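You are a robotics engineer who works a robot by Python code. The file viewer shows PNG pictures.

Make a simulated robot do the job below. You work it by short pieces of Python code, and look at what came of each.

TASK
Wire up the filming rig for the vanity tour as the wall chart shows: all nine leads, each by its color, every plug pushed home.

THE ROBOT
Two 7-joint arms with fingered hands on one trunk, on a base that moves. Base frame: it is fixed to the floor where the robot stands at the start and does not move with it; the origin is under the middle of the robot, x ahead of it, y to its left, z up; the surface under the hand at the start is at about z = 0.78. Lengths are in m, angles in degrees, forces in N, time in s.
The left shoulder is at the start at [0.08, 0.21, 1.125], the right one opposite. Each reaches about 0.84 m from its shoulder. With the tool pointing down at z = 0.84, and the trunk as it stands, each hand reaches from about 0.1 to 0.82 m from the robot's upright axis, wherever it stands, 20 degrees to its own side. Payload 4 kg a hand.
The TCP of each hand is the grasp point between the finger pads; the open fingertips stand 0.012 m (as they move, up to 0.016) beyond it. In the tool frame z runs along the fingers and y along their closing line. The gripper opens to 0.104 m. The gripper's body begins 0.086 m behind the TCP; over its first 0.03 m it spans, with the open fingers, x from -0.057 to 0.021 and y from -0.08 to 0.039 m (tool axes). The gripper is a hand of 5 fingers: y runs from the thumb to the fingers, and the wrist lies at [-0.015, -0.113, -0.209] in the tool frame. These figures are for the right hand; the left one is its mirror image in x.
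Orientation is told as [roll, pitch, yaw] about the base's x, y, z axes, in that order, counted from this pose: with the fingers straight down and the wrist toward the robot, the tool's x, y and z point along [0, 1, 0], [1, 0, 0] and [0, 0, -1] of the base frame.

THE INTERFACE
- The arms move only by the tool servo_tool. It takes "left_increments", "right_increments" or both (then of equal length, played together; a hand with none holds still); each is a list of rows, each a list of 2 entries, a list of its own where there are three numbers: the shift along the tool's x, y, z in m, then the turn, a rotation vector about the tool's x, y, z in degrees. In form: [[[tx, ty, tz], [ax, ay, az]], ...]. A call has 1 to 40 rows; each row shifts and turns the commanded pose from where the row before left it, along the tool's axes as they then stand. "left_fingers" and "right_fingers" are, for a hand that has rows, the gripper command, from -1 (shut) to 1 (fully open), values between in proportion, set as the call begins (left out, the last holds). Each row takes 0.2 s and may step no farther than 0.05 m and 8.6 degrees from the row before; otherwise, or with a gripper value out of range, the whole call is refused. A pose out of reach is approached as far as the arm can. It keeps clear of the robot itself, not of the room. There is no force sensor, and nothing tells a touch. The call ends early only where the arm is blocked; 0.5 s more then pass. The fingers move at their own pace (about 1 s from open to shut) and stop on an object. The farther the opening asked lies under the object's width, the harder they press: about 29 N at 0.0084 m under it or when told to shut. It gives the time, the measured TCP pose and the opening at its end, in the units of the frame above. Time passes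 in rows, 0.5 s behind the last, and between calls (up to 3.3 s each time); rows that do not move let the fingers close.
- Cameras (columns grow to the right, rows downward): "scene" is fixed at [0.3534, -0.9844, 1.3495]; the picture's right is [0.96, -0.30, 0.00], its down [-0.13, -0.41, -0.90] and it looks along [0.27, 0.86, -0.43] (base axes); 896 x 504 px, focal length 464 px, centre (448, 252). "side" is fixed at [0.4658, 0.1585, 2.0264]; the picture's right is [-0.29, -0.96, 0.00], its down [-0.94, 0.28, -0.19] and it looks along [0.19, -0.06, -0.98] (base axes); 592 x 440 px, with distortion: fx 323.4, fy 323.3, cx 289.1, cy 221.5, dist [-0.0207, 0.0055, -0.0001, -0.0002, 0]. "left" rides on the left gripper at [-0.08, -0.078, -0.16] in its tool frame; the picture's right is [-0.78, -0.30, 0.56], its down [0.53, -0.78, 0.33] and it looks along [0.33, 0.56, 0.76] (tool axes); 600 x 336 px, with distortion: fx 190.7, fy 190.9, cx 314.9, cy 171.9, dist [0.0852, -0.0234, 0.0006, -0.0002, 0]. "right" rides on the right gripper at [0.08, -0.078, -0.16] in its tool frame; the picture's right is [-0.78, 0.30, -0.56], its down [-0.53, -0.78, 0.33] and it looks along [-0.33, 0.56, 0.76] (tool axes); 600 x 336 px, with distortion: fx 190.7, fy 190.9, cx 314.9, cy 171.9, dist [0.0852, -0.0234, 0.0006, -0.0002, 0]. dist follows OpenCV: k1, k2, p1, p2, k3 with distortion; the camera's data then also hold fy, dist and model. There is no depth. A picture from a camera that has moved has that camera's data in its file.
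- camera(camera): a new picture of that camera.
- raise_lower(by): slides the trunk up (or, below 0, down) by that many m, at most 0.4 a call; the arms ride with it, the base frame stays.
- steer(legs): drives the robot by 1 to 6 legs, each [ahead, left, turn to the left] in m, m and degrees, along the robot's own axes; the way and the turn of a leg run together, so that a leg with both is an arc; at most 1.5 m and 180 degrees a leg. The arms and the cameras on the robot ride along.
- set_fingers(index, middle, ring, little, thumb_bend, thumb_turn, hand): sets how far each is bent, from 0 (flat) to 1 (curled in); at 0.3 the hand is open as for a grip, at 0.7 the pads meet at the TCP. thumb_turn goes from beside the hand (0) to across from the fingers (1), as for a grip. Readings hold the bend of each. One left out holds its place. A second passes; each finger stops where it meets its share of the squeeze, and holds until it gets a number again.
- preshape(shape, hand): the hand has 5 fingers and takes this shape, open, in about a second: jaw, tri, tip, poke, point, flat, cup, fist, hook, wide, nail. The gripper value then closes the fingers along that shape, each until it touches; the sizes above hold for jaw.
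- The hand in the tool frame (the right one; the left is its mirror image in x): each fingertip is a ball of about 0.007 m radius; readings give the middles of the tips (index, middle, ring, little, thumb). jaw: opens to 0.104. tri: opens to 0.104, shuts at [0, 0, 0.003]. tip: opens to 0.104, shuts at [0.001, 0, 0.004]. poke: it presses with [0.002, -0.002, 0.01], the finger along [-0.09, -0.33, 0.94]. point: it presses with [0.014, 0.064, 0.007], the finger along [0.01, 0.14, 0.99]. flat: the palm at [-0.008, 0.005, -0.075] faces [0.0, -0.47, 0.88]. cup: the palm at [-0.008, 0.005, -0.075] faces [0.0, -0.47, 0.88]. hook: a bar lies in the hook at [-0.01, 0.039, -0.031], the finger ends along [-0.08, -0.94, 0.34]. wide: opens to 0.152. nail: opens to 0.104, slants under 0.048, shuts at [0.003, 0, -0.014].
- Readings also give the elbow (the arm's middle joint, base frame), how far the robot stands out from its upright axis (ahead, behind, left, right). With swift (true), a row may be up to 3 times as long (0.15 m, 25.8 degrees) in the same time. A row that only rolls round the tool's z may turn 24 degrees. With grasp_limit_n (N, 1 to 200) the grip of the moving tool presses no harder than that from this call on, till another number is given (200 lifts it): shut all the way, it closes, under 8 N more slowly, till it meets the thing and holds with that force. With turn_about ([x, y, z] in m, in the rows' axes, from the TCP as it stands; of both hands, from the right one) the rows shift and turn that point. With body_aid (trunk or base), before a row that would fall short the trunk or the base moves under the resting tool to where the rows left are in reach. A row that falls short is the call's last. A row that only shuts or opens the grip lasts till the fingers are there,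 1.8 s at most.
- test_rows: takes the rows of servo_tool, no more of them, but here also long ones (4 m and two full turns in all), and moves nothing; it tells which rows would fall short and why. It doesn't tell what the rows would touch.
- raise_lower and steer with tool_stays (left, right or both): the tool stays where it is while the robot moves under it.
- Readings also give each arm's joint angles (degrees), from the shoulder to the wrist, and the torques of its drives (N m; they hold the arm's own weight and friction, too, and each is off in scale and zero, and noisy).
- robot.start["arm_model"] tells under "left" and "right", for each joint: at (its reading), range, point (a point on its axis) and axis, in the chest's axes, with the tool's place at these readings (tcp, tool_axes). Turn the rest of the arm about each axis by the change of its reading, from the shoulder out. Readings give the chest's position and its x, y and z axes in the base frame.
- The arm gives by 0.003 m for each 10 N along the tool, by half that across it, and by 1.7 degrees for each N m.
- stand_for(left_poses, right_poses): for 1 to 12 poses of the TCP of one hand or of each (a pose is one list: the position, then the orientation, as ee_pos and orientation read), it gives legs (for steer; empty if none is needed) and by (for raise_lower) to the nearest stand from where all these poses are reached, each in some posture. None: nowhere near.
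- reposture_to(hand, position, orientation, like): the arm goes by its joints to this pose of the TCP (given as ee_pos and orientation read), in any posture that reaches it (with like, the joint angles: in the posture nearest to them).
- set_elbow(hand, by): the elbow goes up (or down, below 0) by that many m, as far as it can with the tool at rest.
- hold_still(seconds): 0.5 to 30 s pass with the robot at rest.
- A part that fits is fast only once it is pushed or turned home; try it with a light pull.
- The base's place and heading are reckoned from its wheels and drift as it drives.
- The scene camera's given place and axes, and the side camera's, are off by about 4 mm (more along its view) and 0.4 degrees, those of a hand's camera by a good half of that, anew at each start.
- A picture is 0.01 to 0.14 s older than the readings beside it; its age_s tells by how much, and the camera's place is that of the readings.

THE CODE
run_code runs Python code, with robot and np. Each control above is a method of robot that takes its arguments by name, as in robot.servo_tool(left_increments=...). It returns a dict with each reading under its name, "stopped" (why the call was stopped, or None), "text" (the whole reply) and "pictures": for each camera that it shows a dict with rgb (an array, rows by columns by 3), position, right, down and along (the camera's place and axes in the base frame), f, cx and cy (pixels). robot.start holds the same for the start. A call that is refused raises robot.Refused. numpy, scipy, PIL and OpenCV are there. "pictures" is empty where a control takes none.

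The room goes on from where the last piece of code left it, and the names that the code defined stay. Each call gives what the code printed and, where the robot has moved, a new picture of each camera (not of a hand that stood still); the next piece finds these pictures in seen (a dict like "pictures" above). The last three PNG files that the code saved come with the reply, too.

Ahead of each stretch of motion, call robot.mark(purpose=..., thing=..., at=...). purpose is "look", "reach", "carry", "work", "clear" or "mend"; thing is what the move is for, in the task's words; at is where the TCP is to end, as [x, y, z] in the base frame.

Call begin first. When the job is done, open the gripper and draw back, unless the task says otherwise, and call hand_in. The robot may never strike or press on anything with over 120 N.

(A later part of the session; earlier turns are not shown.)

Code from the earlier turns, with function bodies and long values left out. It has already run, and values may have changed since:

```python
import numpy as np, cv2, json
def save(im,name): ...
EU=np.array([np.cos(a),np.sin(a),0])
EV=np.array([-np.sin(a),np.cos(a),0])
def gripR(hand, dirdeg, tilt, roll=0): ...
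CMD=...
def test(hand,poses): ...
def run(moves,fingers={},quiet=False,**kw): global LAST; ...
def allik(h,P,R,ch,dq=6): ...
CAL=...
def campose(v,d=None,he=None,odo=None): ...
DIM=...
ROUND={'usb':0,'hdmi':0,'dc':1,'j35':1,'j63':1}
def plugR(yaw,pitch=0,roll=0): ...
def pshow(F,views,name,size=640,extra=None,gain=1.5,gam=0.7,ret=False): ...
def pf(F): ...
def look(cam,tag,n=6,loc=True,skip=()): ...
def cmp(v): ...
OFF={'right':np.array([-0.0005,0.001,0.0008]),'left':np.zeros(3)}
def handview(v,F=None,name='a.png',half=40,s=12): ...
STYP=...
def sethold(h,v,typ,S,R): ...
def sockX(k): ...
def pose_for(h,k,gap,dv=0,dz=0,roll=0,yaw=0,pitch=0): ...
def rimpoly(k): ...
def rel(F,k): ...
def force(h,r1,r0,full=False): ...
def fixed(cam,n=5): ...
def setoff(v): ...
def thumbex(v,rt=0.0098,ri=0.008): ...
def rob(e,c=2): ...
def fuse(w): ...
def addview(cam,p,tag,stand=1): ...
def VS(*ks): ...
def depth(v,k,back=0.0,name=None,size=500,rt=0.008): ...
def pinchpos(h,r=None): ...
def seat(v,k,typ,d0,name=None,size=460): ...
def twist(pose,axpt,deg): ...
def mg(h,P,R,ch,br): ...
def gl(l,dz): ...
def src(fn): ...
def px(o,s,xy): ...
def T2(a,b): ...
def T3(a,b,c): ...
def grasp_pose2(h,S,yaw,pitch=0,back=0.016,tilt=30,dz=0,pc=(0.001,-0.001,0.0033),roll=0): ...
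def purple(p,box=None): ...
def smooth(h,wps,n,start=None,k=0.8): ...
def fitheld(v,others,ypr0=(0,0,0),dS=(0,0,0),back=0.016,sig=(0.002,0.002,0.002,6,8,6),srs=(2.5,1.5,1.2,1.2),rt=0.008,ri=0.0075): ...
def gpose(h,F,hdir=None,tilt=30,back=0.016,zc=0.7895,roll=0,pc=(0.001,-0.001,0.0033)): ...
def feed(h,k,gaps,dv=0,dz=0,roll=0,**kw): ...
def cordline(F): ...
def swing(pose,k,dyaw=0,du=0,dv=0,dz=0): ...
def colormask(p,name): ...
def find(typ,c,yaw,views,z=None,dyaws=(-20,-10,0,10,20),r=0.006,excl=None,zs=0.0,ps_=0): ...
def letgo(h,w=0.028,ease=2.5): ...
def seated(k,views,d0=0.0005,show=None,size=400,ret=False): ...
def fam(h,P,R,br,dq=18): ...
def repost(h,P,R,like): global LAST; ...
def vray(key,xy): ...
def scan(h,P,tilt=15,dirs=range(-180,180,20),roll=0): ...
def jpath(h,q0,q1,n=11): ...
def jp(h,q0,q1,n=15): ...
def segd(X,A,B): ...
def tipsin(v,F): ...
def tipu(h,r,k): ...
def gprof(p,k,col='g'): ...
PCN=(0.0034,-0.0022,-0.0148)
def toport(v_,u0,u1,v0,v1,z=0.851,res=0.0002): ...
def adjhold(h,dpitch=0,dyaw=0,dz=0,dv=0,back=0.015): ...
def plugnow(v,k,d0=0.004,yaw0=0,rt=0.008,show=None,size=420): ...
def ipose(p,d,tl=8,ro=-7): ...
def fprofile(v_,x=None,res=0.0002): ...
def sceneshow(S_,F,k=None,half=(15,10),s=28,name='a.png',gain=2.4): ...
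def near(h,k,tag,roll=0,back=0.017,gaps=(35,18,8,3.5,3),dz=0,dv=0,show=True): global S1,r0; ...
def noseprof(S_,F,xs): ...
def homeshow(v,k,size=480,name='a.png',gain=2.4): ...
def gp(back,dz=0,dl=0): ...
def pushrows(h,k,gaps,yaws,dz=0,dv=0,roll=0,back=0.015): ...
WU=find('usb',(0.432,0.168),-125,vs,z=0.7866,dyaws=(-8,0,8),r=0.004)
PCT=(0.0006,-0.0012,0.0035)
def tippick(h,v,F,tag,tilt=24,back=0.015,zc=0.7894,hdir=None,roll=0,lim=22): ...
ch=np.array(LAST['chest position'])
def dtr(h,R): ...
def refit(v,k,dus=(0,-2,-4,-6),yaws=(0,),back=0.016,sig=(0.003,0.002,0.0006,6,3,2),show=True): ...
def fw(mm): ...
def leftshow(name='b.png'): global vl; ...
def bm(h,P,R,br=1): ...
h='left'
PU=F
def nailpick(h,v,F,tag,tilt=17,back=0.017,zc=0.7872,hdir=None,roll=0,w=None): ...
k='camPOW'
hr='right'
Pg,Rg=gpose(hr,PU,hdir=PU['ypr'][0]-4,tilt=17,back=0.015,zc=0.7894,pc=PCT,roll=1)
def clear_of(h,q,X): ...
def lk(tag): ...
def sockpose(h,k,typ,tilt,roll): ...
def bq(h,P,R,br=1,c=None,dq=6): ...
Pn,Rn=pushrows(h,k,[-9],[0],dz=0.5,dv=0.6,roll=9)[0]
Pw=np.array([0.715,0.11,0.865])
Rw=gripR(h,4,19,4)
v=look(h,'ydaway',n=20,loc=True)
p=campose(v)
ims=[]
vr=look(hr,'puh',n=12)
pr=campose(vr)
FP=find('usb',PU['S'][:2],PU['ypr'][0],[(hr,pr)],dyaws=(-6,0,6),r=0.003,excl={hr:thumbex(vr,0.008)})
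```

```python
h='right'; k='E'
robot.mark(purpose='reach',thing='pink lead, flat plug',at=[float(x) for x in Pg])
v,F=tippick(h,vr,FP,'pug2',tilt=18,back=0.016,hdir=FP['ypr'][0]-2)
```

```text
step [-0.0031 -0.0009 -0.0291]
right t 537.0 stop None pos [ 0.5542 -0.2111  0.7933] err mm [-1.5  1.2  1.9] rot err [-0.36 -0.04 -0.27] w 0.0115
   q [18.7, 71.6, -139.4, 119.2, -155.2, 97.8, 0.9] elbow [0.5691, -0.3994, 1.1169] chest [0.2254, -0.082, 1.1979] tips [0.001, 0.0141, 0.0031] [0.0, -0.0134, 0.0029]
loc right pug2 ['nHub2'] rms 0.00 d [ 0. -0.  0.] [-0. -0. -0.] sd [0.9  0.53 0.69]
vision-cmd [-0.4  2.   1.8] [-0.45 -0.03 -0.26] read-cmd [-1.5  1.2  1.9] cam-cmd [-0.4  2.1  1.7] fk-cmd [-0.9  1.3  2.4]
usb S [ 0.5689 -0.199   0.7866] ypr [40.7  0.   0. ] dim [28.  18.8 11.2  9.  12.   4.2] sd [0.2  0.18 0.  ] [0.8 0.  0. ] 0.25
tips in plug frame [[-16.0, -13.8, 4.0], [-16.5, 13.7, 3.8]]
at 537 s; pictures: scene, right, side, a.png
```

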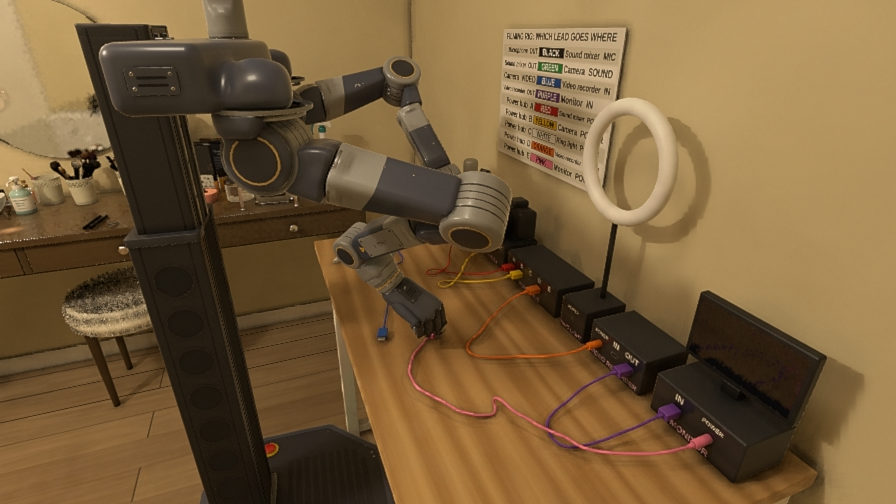

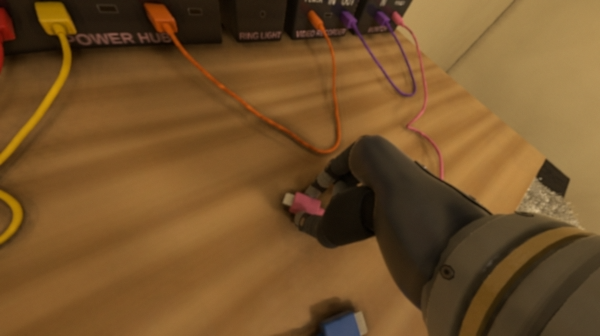

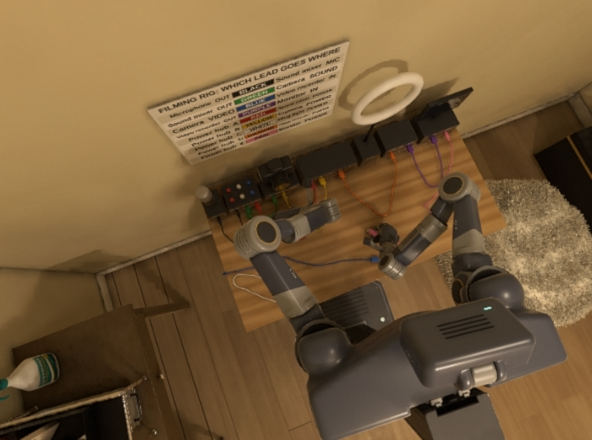

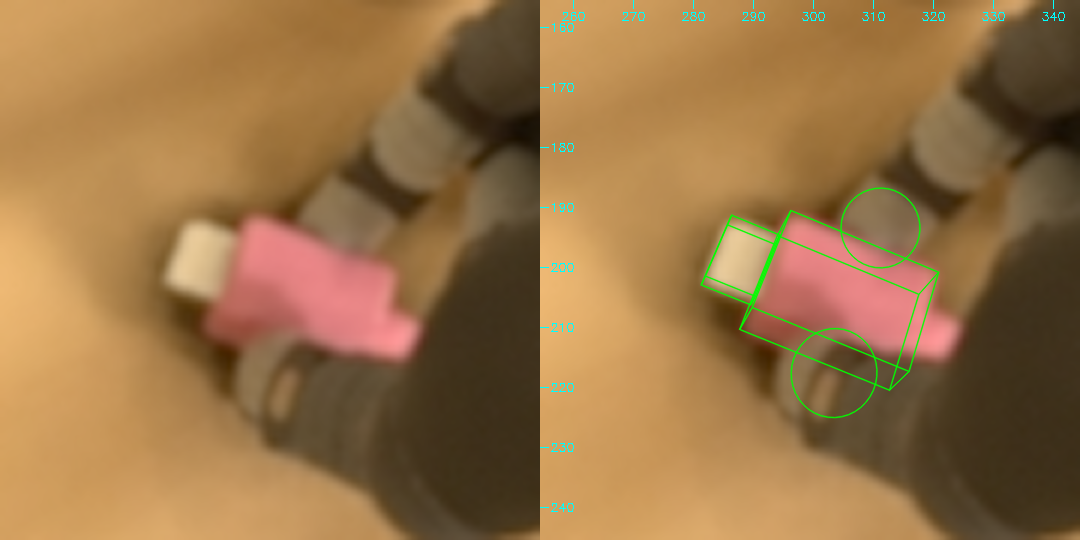

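```python
P0c,R0c=CMD[h]; OFF[h]=np.array([-0.0003,0.0003,0.0])
PS,RS=pose_for(h,k,0.03)
ps=smooth(h,[(P0c+[0.003,0,0.022],gripR(h,37,18,0)),([0.66,-0.212,0.838],gripR(h,14,18,0)),(PS,RS)],15,k=0.7)
PLp,RLp=np.array([0.68,0.46,0.88]),gripR('left',5,19,0)
psL=smooth('left',[([0.695,0.27,0.88],gripR('left',5,19,2)),(PLp,RLp)],12,k=0.6)
print(len(ps),test(h,ps)[:60],len(psL),test('left',psL)[:60])
robot.mark(purpose='carry',thing='pink lead, flat plug to power hub E',at=[float(x) for x in PS])
r=run({h:ps,'left':psL})
v=look(h,'pE30',n=16); cmp(v)
F,vs=fitheld(v,[],back=0.016,sig=(0.002,0.002,0.0006,6,3,2)); d=rel(F,k); tipsin(v,F)
S1=fixed('scene',24)
pshow(F,vs,'a.png',420,extra=[rimpoly(k)],gain=2.2); sceneshow(S1,F,k,name='b.png',s=20,gain=2.4,half=(24,12))
```

```text
15 every row is in reach
right fingertips at the last pose, as  12 every row is in reach
left fingertips at the last pose, as n
right t 541.0 stop None pos [ 0.7703 -0.2024  0.8247] err mm [-0.3  0.9 -0.2] rot err [-0.15  0.23  0.09] w 0.0137
   q [7.8, 77.7, -112.5, 70.6, -124.6, 94.0, -15.5] elbow [0.589, -0.3526, 1.1444] chest [0.225, -0.0813, 1.2014] tips [-0.0002, 0.0138, 0.0045] [0.0004, -0.0151, 0.003]
left t 541.0 stop None pos [0.6807 0.4601 0.8797] err mm [ 0.7  0.1 -0.3] rot err [0.19 0.12 0.  ] w 0.0192
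   q [71.7, 98.6, -127.5, 91.3, -129.4, 60.1, -36.6] elbow [0.3774, 0.4109, 1.2588] chest [0.225, -0.0813, 1.2014] tips [-0.0019, 0.0163, -0.0128] [-0.002, -0.0171, -0.0153]
no labels
vision-cmd [-1.   1.3 -0.6] [-0.23  0.24  0.05] read-cmd [-0.3  0.9 -0.2] cam-cmd [-1.   1.3 -0.6] fk-cmd [-2.6 -0.5  0.7]
tip-socket (u,v,z) mm [-30.66   1.37  -0.79] yaw,pitch,roll [-0.1 -0.6 -0.1]
tips in plug frame [[-16.6, -14.0, 2.3], [-16.1, 15.0, 3.7]]
at 541 s; pictures: scene, right, left, side, a.png, b.png
```

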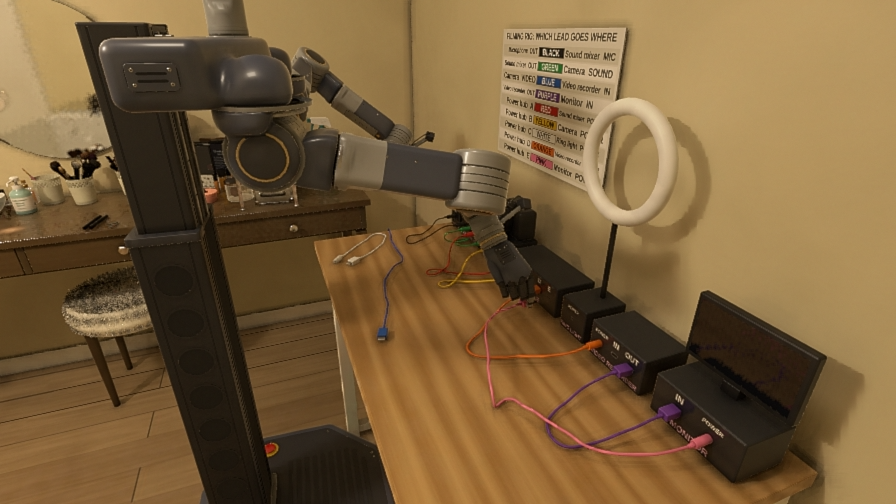

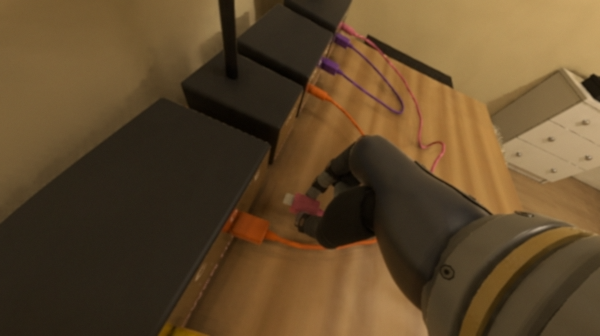

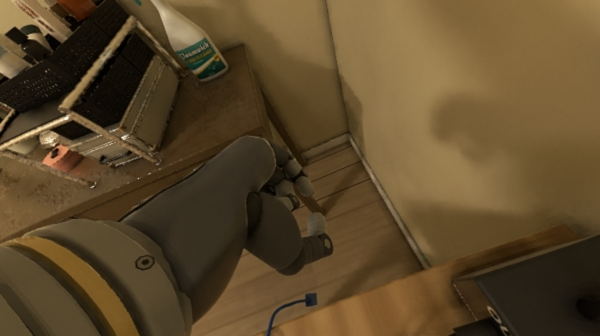

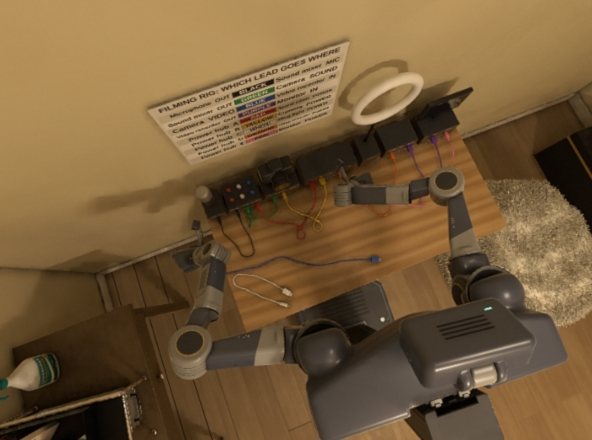

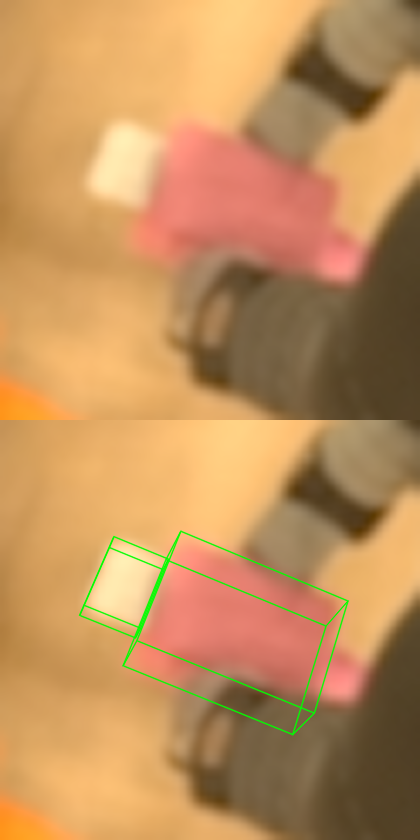

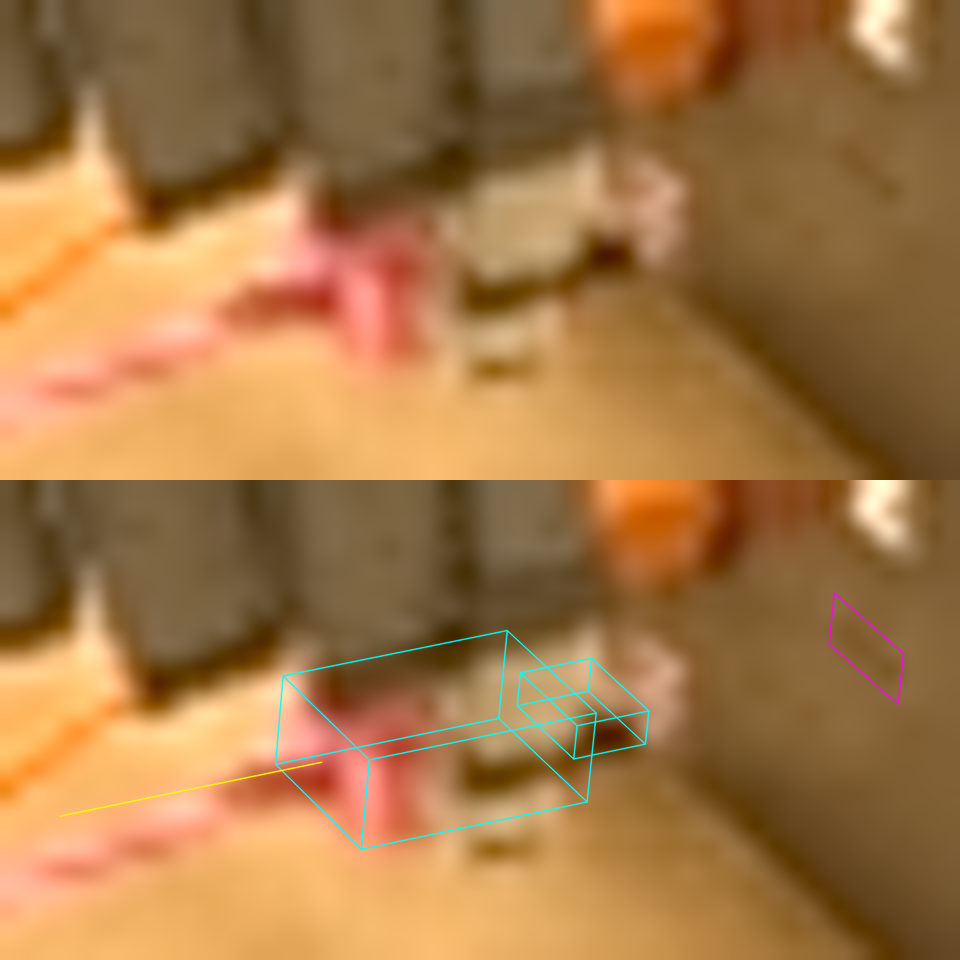

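```python
sethold(h,v,'usb',F['S'],plugR(F['ypr'][0],0,0)); setoff(v); OFF[h]=0.5*(OFF[h]+np.array([-0.0003,0.0009,-0.0002])); print(OFF[h])
r0=feed(h,k,[21,10,3.5,3],quiet=True); tipu(h,r0,k)
v=lk('pE3')
F,vs=fitheld(v,[],back=0.016,sig=(0.002,0.002,0.0006,6,3,2)); d=rel(F,k)
S1=fixed('scene',24)
pshow(F,vs,'a.png',420,extra=[rimpoly(k)],gain=2.2); sceneshow(S1,F,k,name='b.png',s=24,gain=2.6)
seated('D',[(h,campose(v))],show='c.png')
```

```text
[-0.0006  0.0011 -0.0004]
  tip by reading (u,v,z) mm [-3.9 -0.1  0.8] w 0.0137 [-0.0002, 0.0138, 0.0045] [0.0004, -0.0151, 0.003]
vision-cmd [-1.2  1.2 -0.2] [-0.13  0.11 -0.14] read-cmd [-1.6  1.   0.5] cam-cmd [-1.2  1.2 -0.2] fk-cmd [-3.  -0.4  0.1]
tip-socket (u,v,z) mm [-3.52  1.08  0.06] yaw,pitch,roll [ 1.7 -0.4 -0. ]
D shoulder gap mm 0.6 +- 0.3 sc 0.24 tip-socket (u,v,z) mm [ 8.38  0.32 -0.04] yaw,pitch,roll [ 0.7 -2.7 -0. ]
at 542 s; pictures: scene, right, side, a.png, b.png, c.png
```

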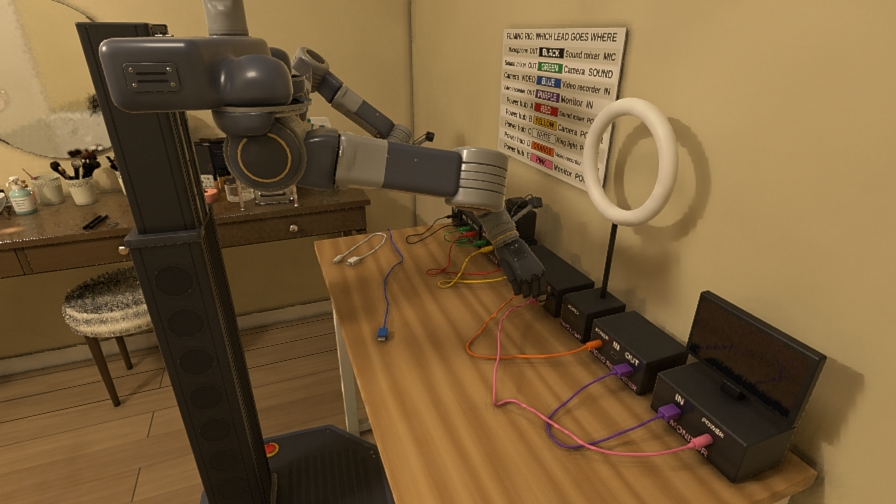

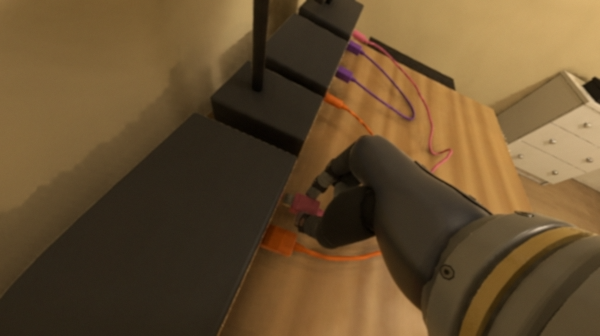

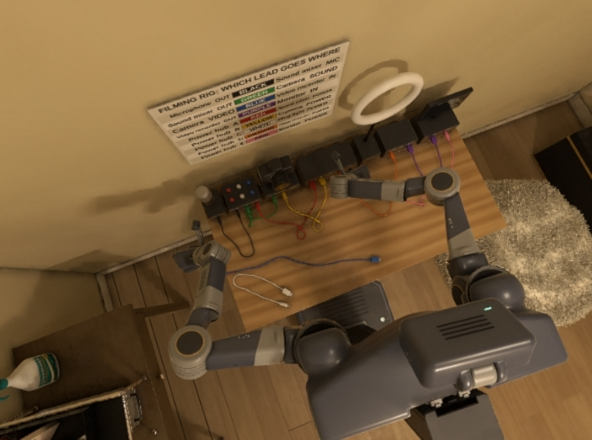

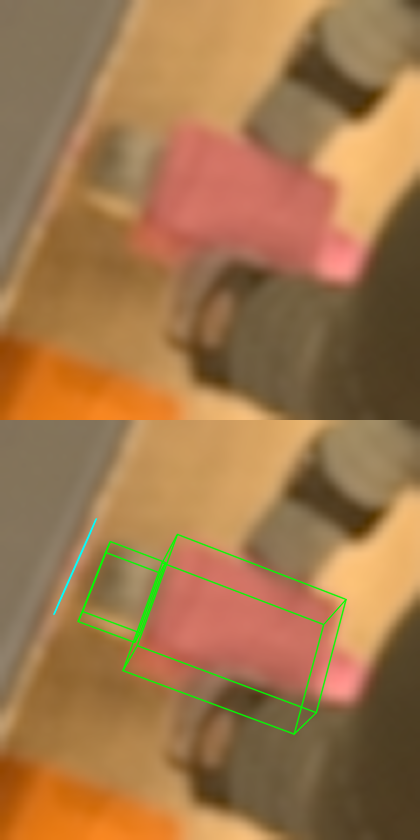

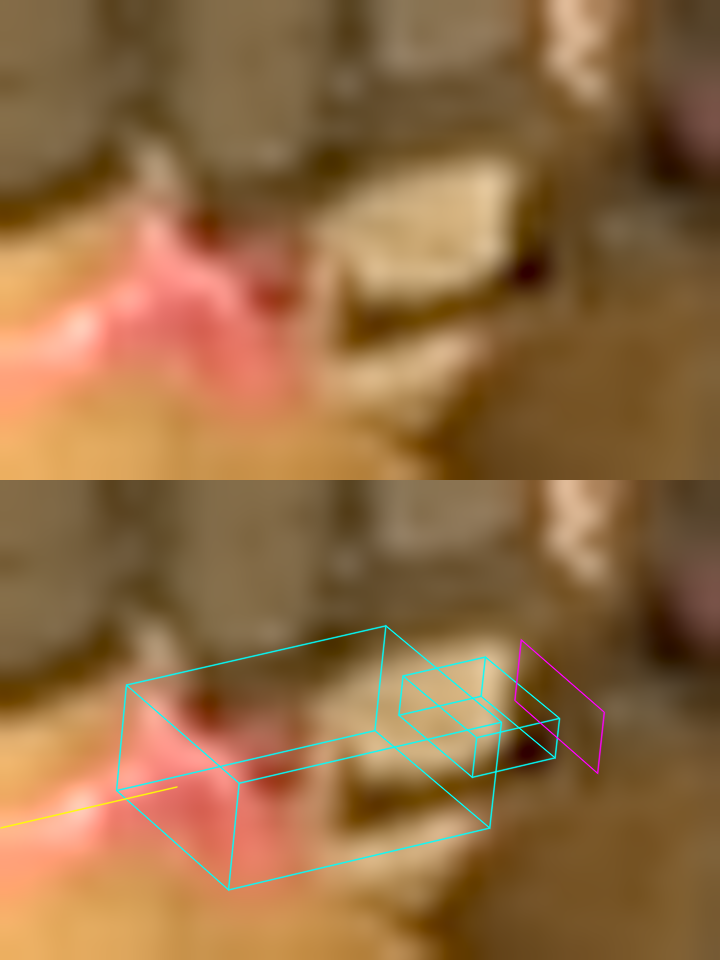

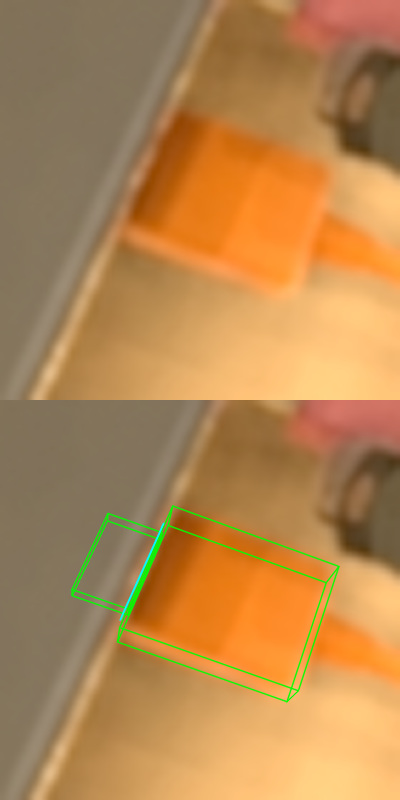

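```python
robot.mark(purpose='work',thing='push the pink plug into power hub E',at=[float(x) for x in pose_for(h,k,-0.009)[0]])
r=feed(h,k,[0.5,-2,-4.5,-6.5,-6.5],dv=0,dz=-0.2,quiet=True); tipu(h,r,k); force(h,r,r0)
v=lk('pEin'); homeshow(v,k)
```

```text
tip by reading (u,v,z) mm [ 5.5 -2.2 -0.1] w 0.0121 [0.0019, 0.0156, 0.0041] [-0.0021, -0.0124, 0.0032]
hand pushes (u,v,z) N [ 1.8  1.3 -1.3] resid [-0.73 -0.06  0.12 -0.72  0.02  0.04 -0.07]
vision-cmd [-2.2  0.5 -0.6] [-0.05  0.18 -0.05] read-cmd [-1.4 -1.1 -0.2] cam-cmd [-2.2  0.5 -0.6] fk-cmd [-1.6 -1.1  0.2]
tips in plug frame [[-18.8, -16.3, 3.1], [-22.5, 11.8, 2.5]]
at 544 s; pictures: scene, right, side, a.png
```

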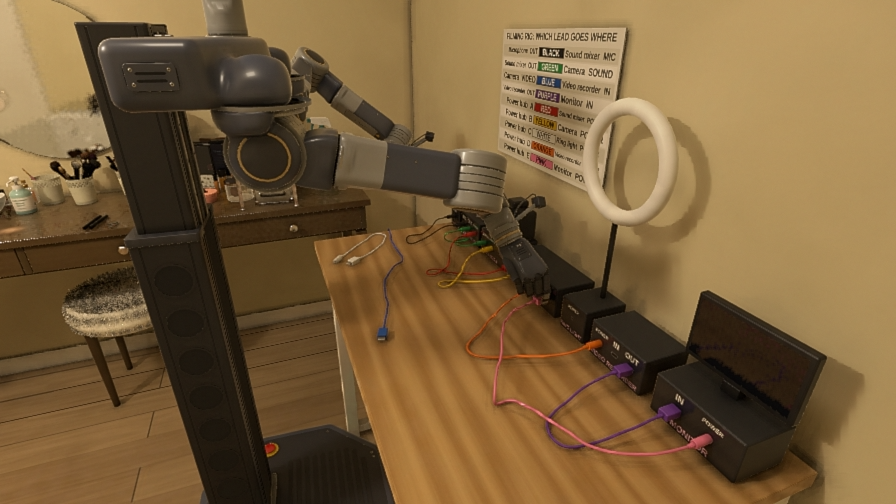

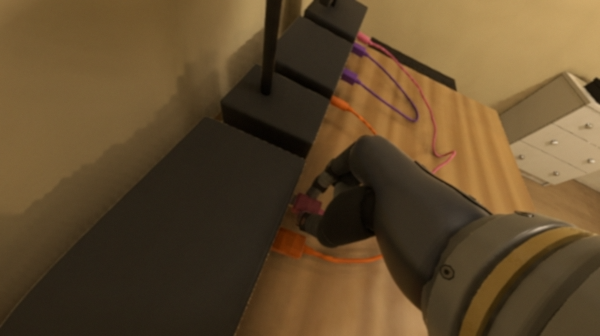

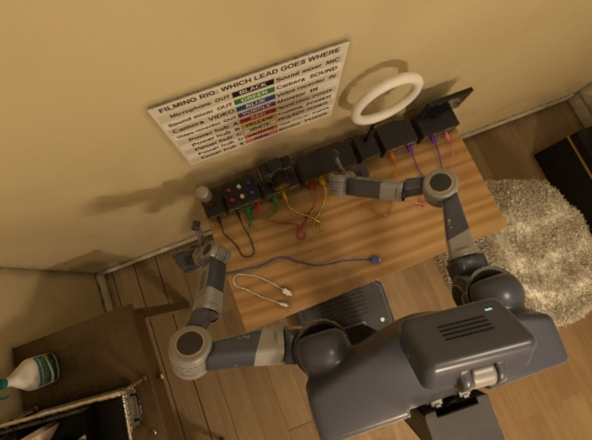

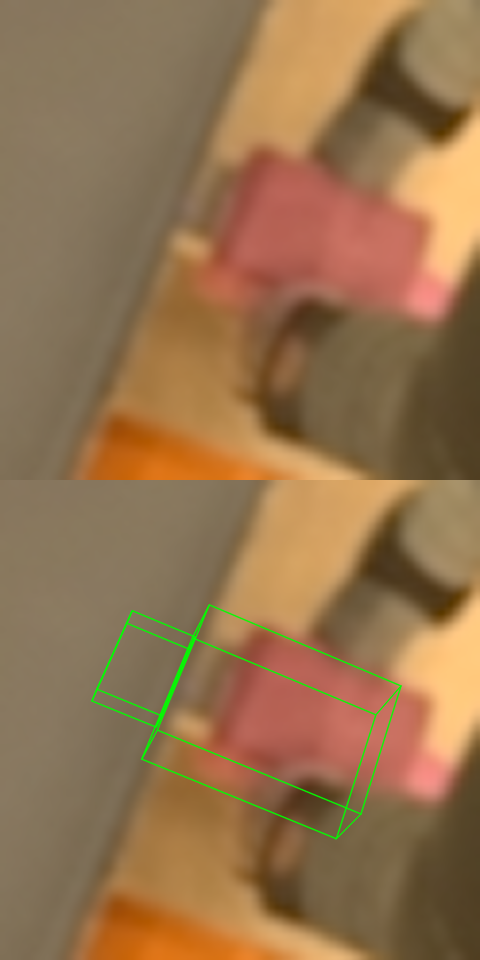

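```python
ps=[swing(pose_for(h,k,g*1e-3,dv*1e-3,dz*1e-3),k,y) for g,y,dv,dz in [(-8.5,-1.5,0.6,0),(-11.5,-3,0.8,0.3),(-14.5,-4,0.8,0.5),(-17.5,-4.5,0.8,0.7),(-20,-4.5,0.8,0.8),(-20,-4.5,0.8,0.8)]]
r=run({h:ps},quiet=True); tipu(h,r,k); force(h,r,r0)
v=lk('pEin2'); homeshow(v,k)
```

```text
tip by reading (u,v,z) mm [12.6 -0.7  1.2] w 0.0121 [0.0001, 0.0145, 0.0035] [-0.0019, -0.0134, 0.0034]
hand pushes (u,v,z) N [15.6 -0.5 -4.9] resid [-0.79  0.5  -0.26 -0.65  0.04  0.02 -0.08]
vision-cmd [-7.2  0.5 -0.5] [-0.15  0.46  0.06] read-cmd [-7.9  0.6  0.2] cam-cmd [-7.2  0.5 -0.5] fk-cmd [-8.5  0.3  1. ]
tips in plug frame [[-13.4, -13.5, 4.3], [-12.7, 14.4, 3.4]]
at 546 s; pictures: scene, right, side, a.png
```

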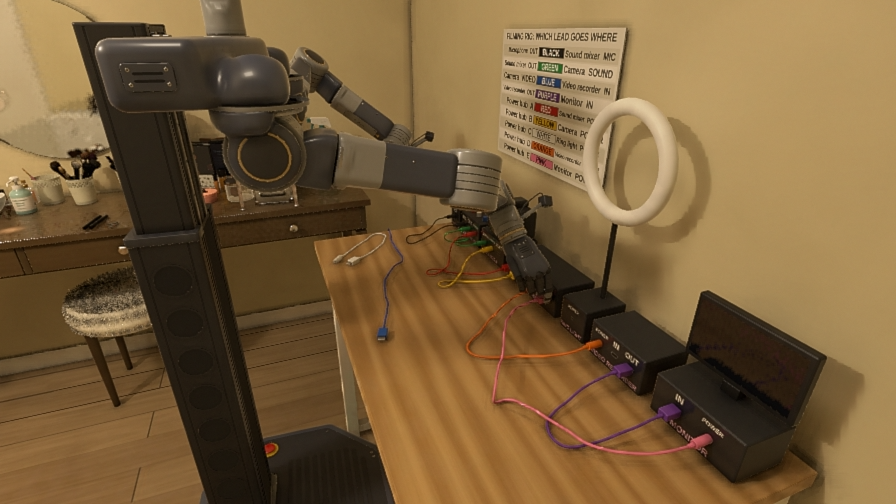

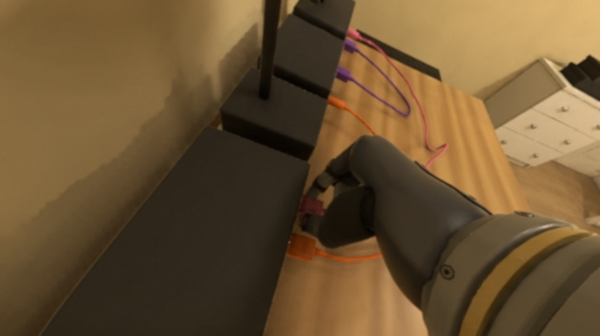

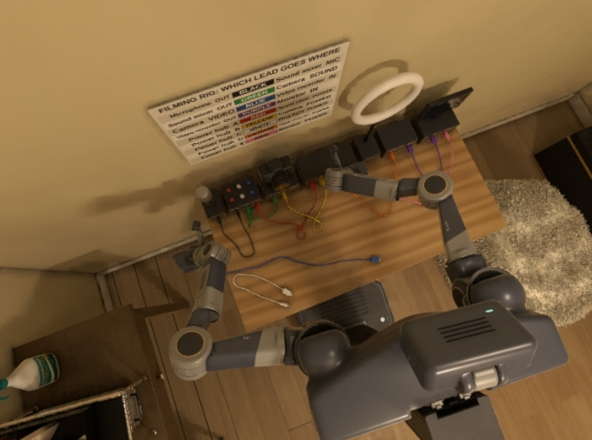

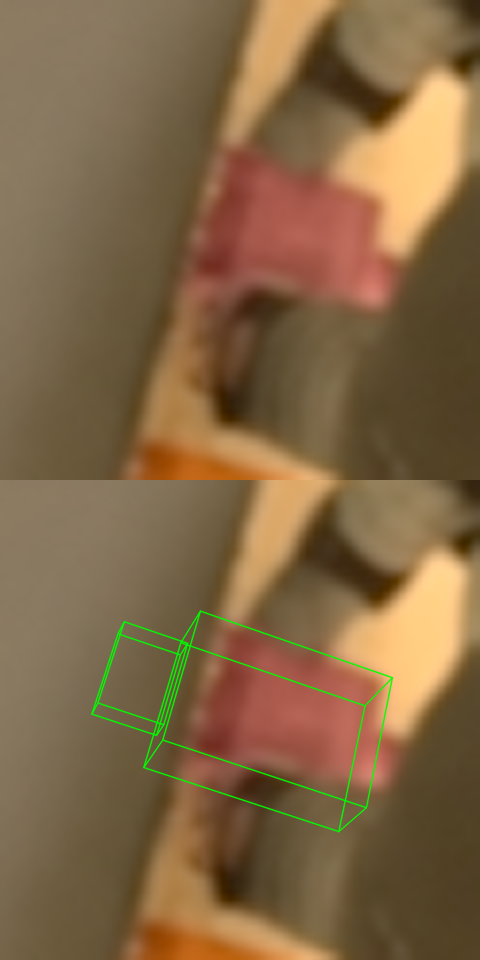

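```python
ps=[swing(pose_for(h,k,g*1e-3,dv*1e-3,dz*1e-3),k,y) for g,y,dv,dz in [(-15,-3,0.6,0.5),(-10,-1,0.2,0.2),(-6.5,0,0,0),(-6.5,0,0,0)]]
r=run({h:ps},quiet=True); tipu(h,r,k); force(h,r,r0)
v=lk('pEpull'); homeshow(v,k)
SCN=fixed('scene',16); SID=fixed('side',16); vs=[('scene',SCN),('side',SID)]
WU=find('usb',WU['S'][:2],WU['ypr'][0],vs,dyaws=(-6,0,6),r=0.003); pf(WU); pshow(WU,vs,'b.png',360,gain=1.1)
Pg,Rg=gpose(h,WU,tilt=24,back=0.015,zc=0.7894,pc=PCT); print(bq(h,Pg,Rg),bq(h,*gpose(h,WU,tilt=19,back=0.015,zc=0.7894,pc=PCT)))
```

```text
tip by reading (u,v,z) mm [7.4 1.6 0.3] w 0.0129 [0.0005, 0.0125, 0.0029] [0.004, -0.0141, 0.002]
hand pushes (u,v,z) N [-2.6 -2.3 -1.2] resid [-0.21  0.14 -0.2   0.    0.05 -0.    0.07]
vision-cmd [ 0.5  3.  -0.9] [-0.14  0.13  0.29] read-cmd [ 0.2  2.6 -0. ] cam-cmd [ 0.5  3.  -0.9] fk-cmd [-0.2  1.9  1.2]
tips in plug frame [[-17.6, -10.8, 3.8], [-14.2, 15.8, 5.4]]
usb S [0.4305 0.1666 0.7867] ypr [-136.7    0.     0. ] dim [28.  18.8 11.2  9.  12.   4.2] sd [0.66 0.7  0.  ] [2.7 0.  0. ] 0.18
17 [-49, 73, -126, 19, -15, 74, 104] 29 [-42, 73, -114, 31, -32, 65, 107]
at 547 s; pictures: scene, right, side, a.png, b.png
```

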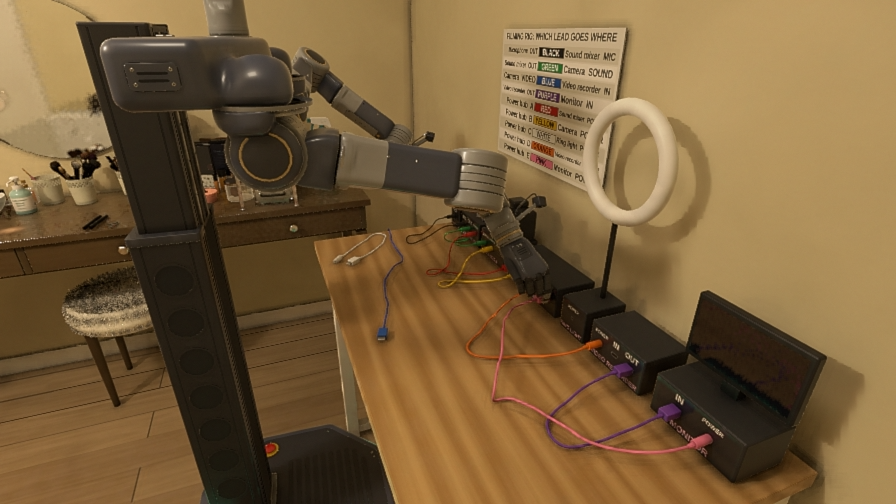

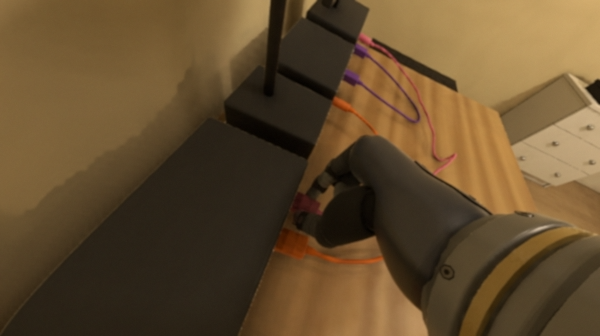

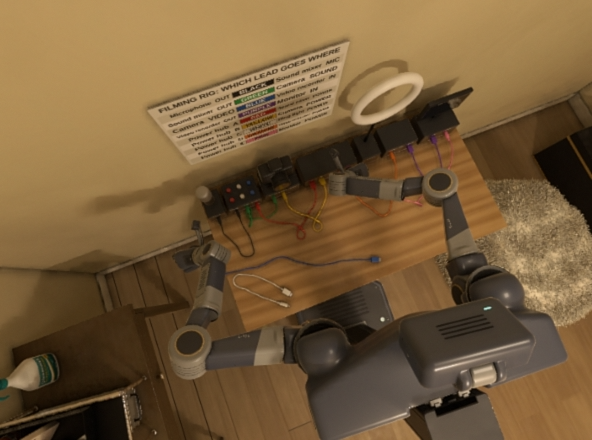

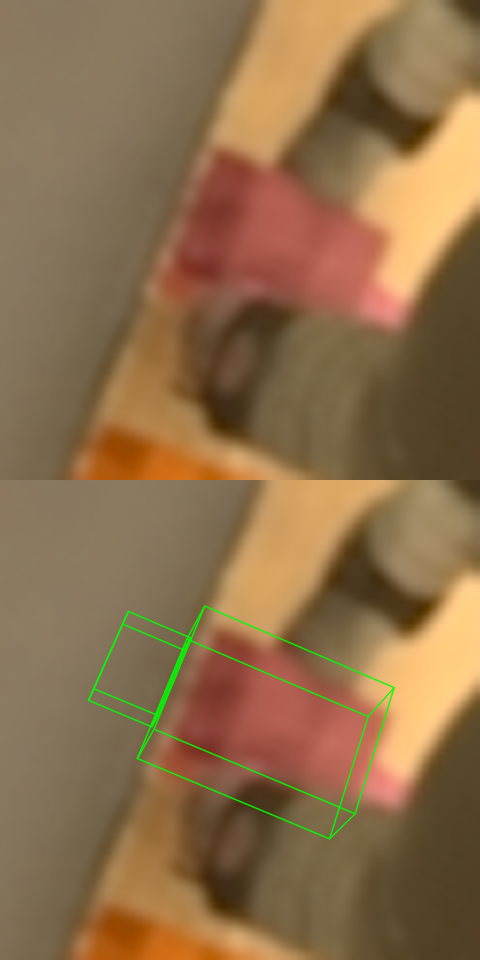

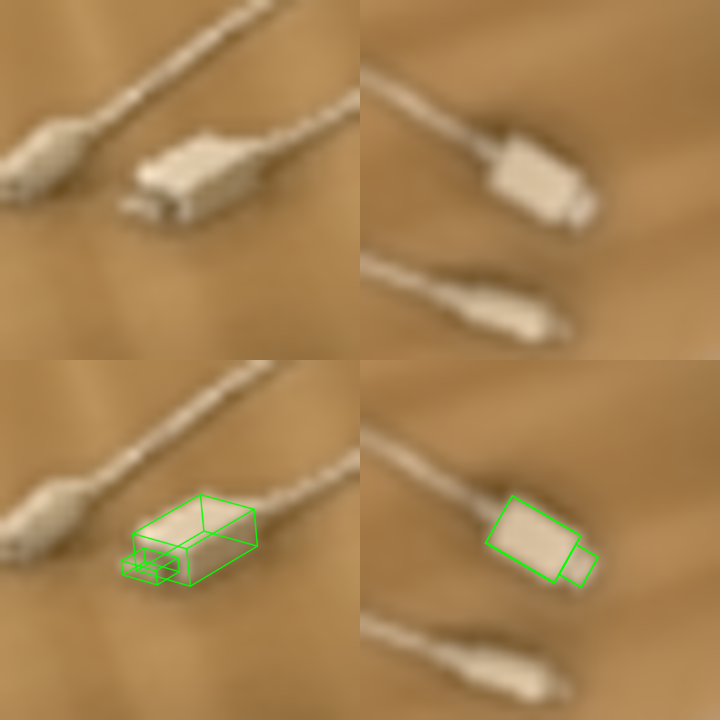

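```python
Pn,Rn=pose_for(h,k,-0.0105,-0.0008,0)
r=run({h:[(Pn,Rn)]*2},quiet=True)
robot.mark(purpose='clear',thing='pink plug in power hub E',at=[0.75,-0.19,0.865])
r=run({h:[(Pn,Rn)]*2},{h:fw(25)},quiet=True)
r=run({h:smooth(h,[(Pn+[0,0,0.023]-0.005*EU,Rn),([0.755,-0.185,0.865],gripR(h,-3,19,0))],6)})
v=look(h,'pEaway',n=20); cmp(v); p=campose(v); S1=fixed('scene',20)
ims=[]
for kk in ('D','E'):
    Fi=dict(typ=STYP[kk],S=sockX(kk),R=plugR(CAL['ang'],0,0),dim=np.array(DIM[STYP[kk]]))
    ims.append(pshow(Fi,[(h,p),('scene',S1)],None,380,gain=2.2,ret=True)); seated(kk,[(h,p)])
save(np.hstack(ims),'a.png')
```

```text
right t 550.2 stop None pos [ 0.7524 -0.1855  0.8643] err mm [-2.6 -0.5 -0.7] rot err [-0.19  0.11  0.4 ] w 0.0269
   q [5.7, 80.5, -107.8, 73.2, -120.5, 102.3, -9.5] elbow [0.5931, -0.3407, 1.16] chest [0.2247, -0.0804, 1.2007] tips [0.0003, 0.0193, 0.0043] [0.0008, -0.0217, 0.0022]
no labels
vision-cmd [-1.6 -0.4 -0.8] [-0.23  0.14  0.34] read-cmd [-2.6 -0.5 -0.7] cam-cmd [-1.6 -0.4 -0.8] fk-cmd [-2.9 -0.4 -0.2]
D shoulder gap mm 0.0 +- 0.4 sc 0.4 tip-socket (u,v,z) mm [ 8.93 -0.06 -0.25] yaw,pitch,roll [-0.8 -6.7  0. ]
E shoulder gap mm 1.3 +- 0.4 sc 0.41 tip-socket (u,v,z) mm [ 7.71 -0.15 -0.15] yaw,pitch,roll [-2.2 -4.2  0. ]
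at 550 s; pictures: scene, right, side, a.png
```

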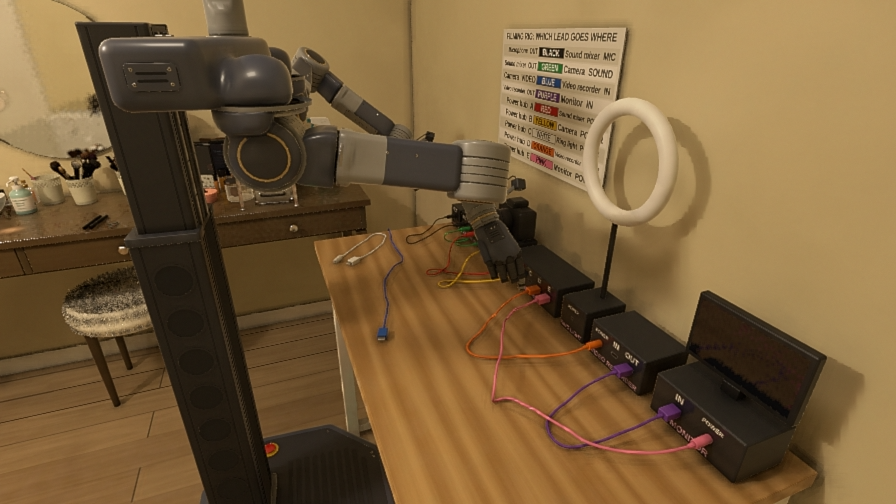

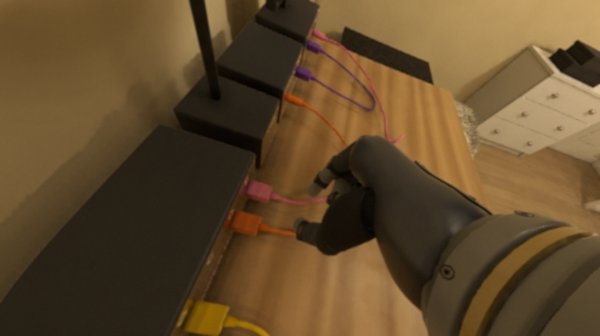

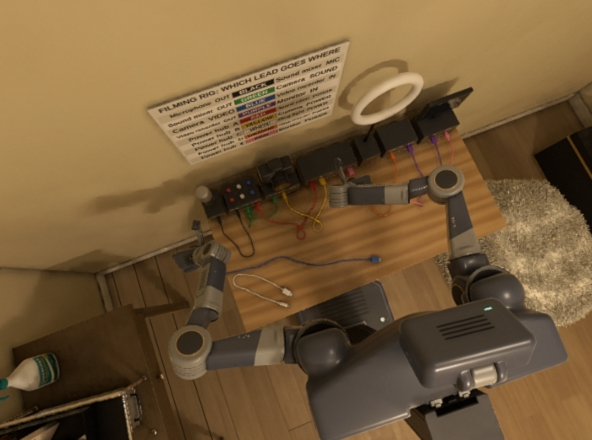

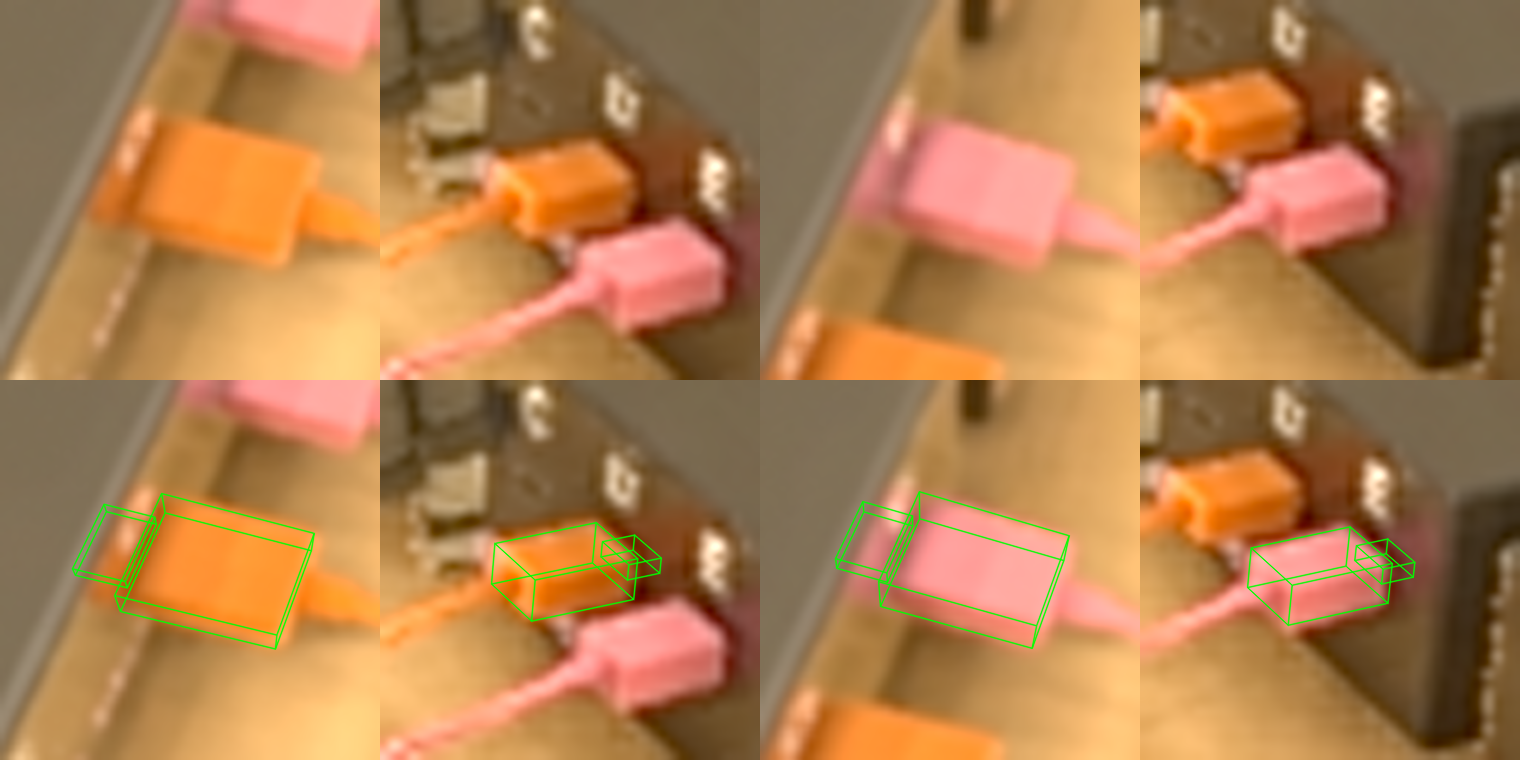

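```python
OFF[h]=np.array([0,0.001,0.0005])
Pg,Rg=gpose(h,WU,tilt=21,back=0.015,zc=0.7894,pc=PCT); Ph=Pg+[0,0,0.028]
ps=smooth(h,[([0.64,-0.10,0.865],gripR(h,-55,19,0)),([0.50,0.06,0.845],gripR(h,-120,20,0)),(Ph,Rg)],16,k=0.6); t=test(h,ps+[(Pg,Rg)]); print(len(ps),t[:300])
if t.startswith('every'):
    robot.mark(purpose='reach',thing='white lead, flat plug',at=[float(x) for x in Pg])
    r=run({h:ps},{h:fw(33)})
    v=look(h,'wuh',n=12); cmp(v); p=campose(v)
    F=find('usb',WU['S'][:2],WU['ypr'][0],[(h,p)],dyaws=(-6,0,6),r=0.003,excl={h:thumbex(v,0.008)}); pf(F); tipsin(v,F); handview(v,F,'a.png',45,6)
```

```text
28 every row is in reach
right fingertips at the last pose, as now bent (base frame): [[0.427, 0.191, 0.787], [0.462, 0.193, 0.831], [0.477, 0.203, 0.833], [0.487, 0.211, 0.836], [0.455, 0.163, 0.788]]
right t 556.4 stop None pos [0.441  0.1785 0.8185] err mm [-0.9  0.5 -1.5] rot err [-0.21  0.08 -0.12] w 0.0341
   q [-40.2, 71.2, -97.7, 33.8, -50.1, 70.7, 114.3] elbow [0.5326, -0.1255, 1.1111] chest [0.225, -0.079, 1.2039] tips [-0.0007, 0.0237, 0.0036] [-0.0002, -0.0249, 0.0027]
no labels
vision-cmd [-2.4 -0.1 -2. ] [-0.19  0.11 -0.09] read-cmd [-0.9  0.5 -1.5] cam-cmd [-2.4 -0.1 -2. ] fk-cmd [-2.2  0.6 -0.7]
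usb S [0.4285 0.166  0.7867] ypr [-139.1    0.     0. ] dim [28.  18.8 11.2  9.  12.   4.2] sd [0.16 0.17 0.  ] [0.7 0.  0. ] 0.12
tips in plug frame [[-14.5, -25.5, 27.6], [-16.3, 23.1, 28.7]]
at 556 s; pictures: scene, right, side, a.png
```

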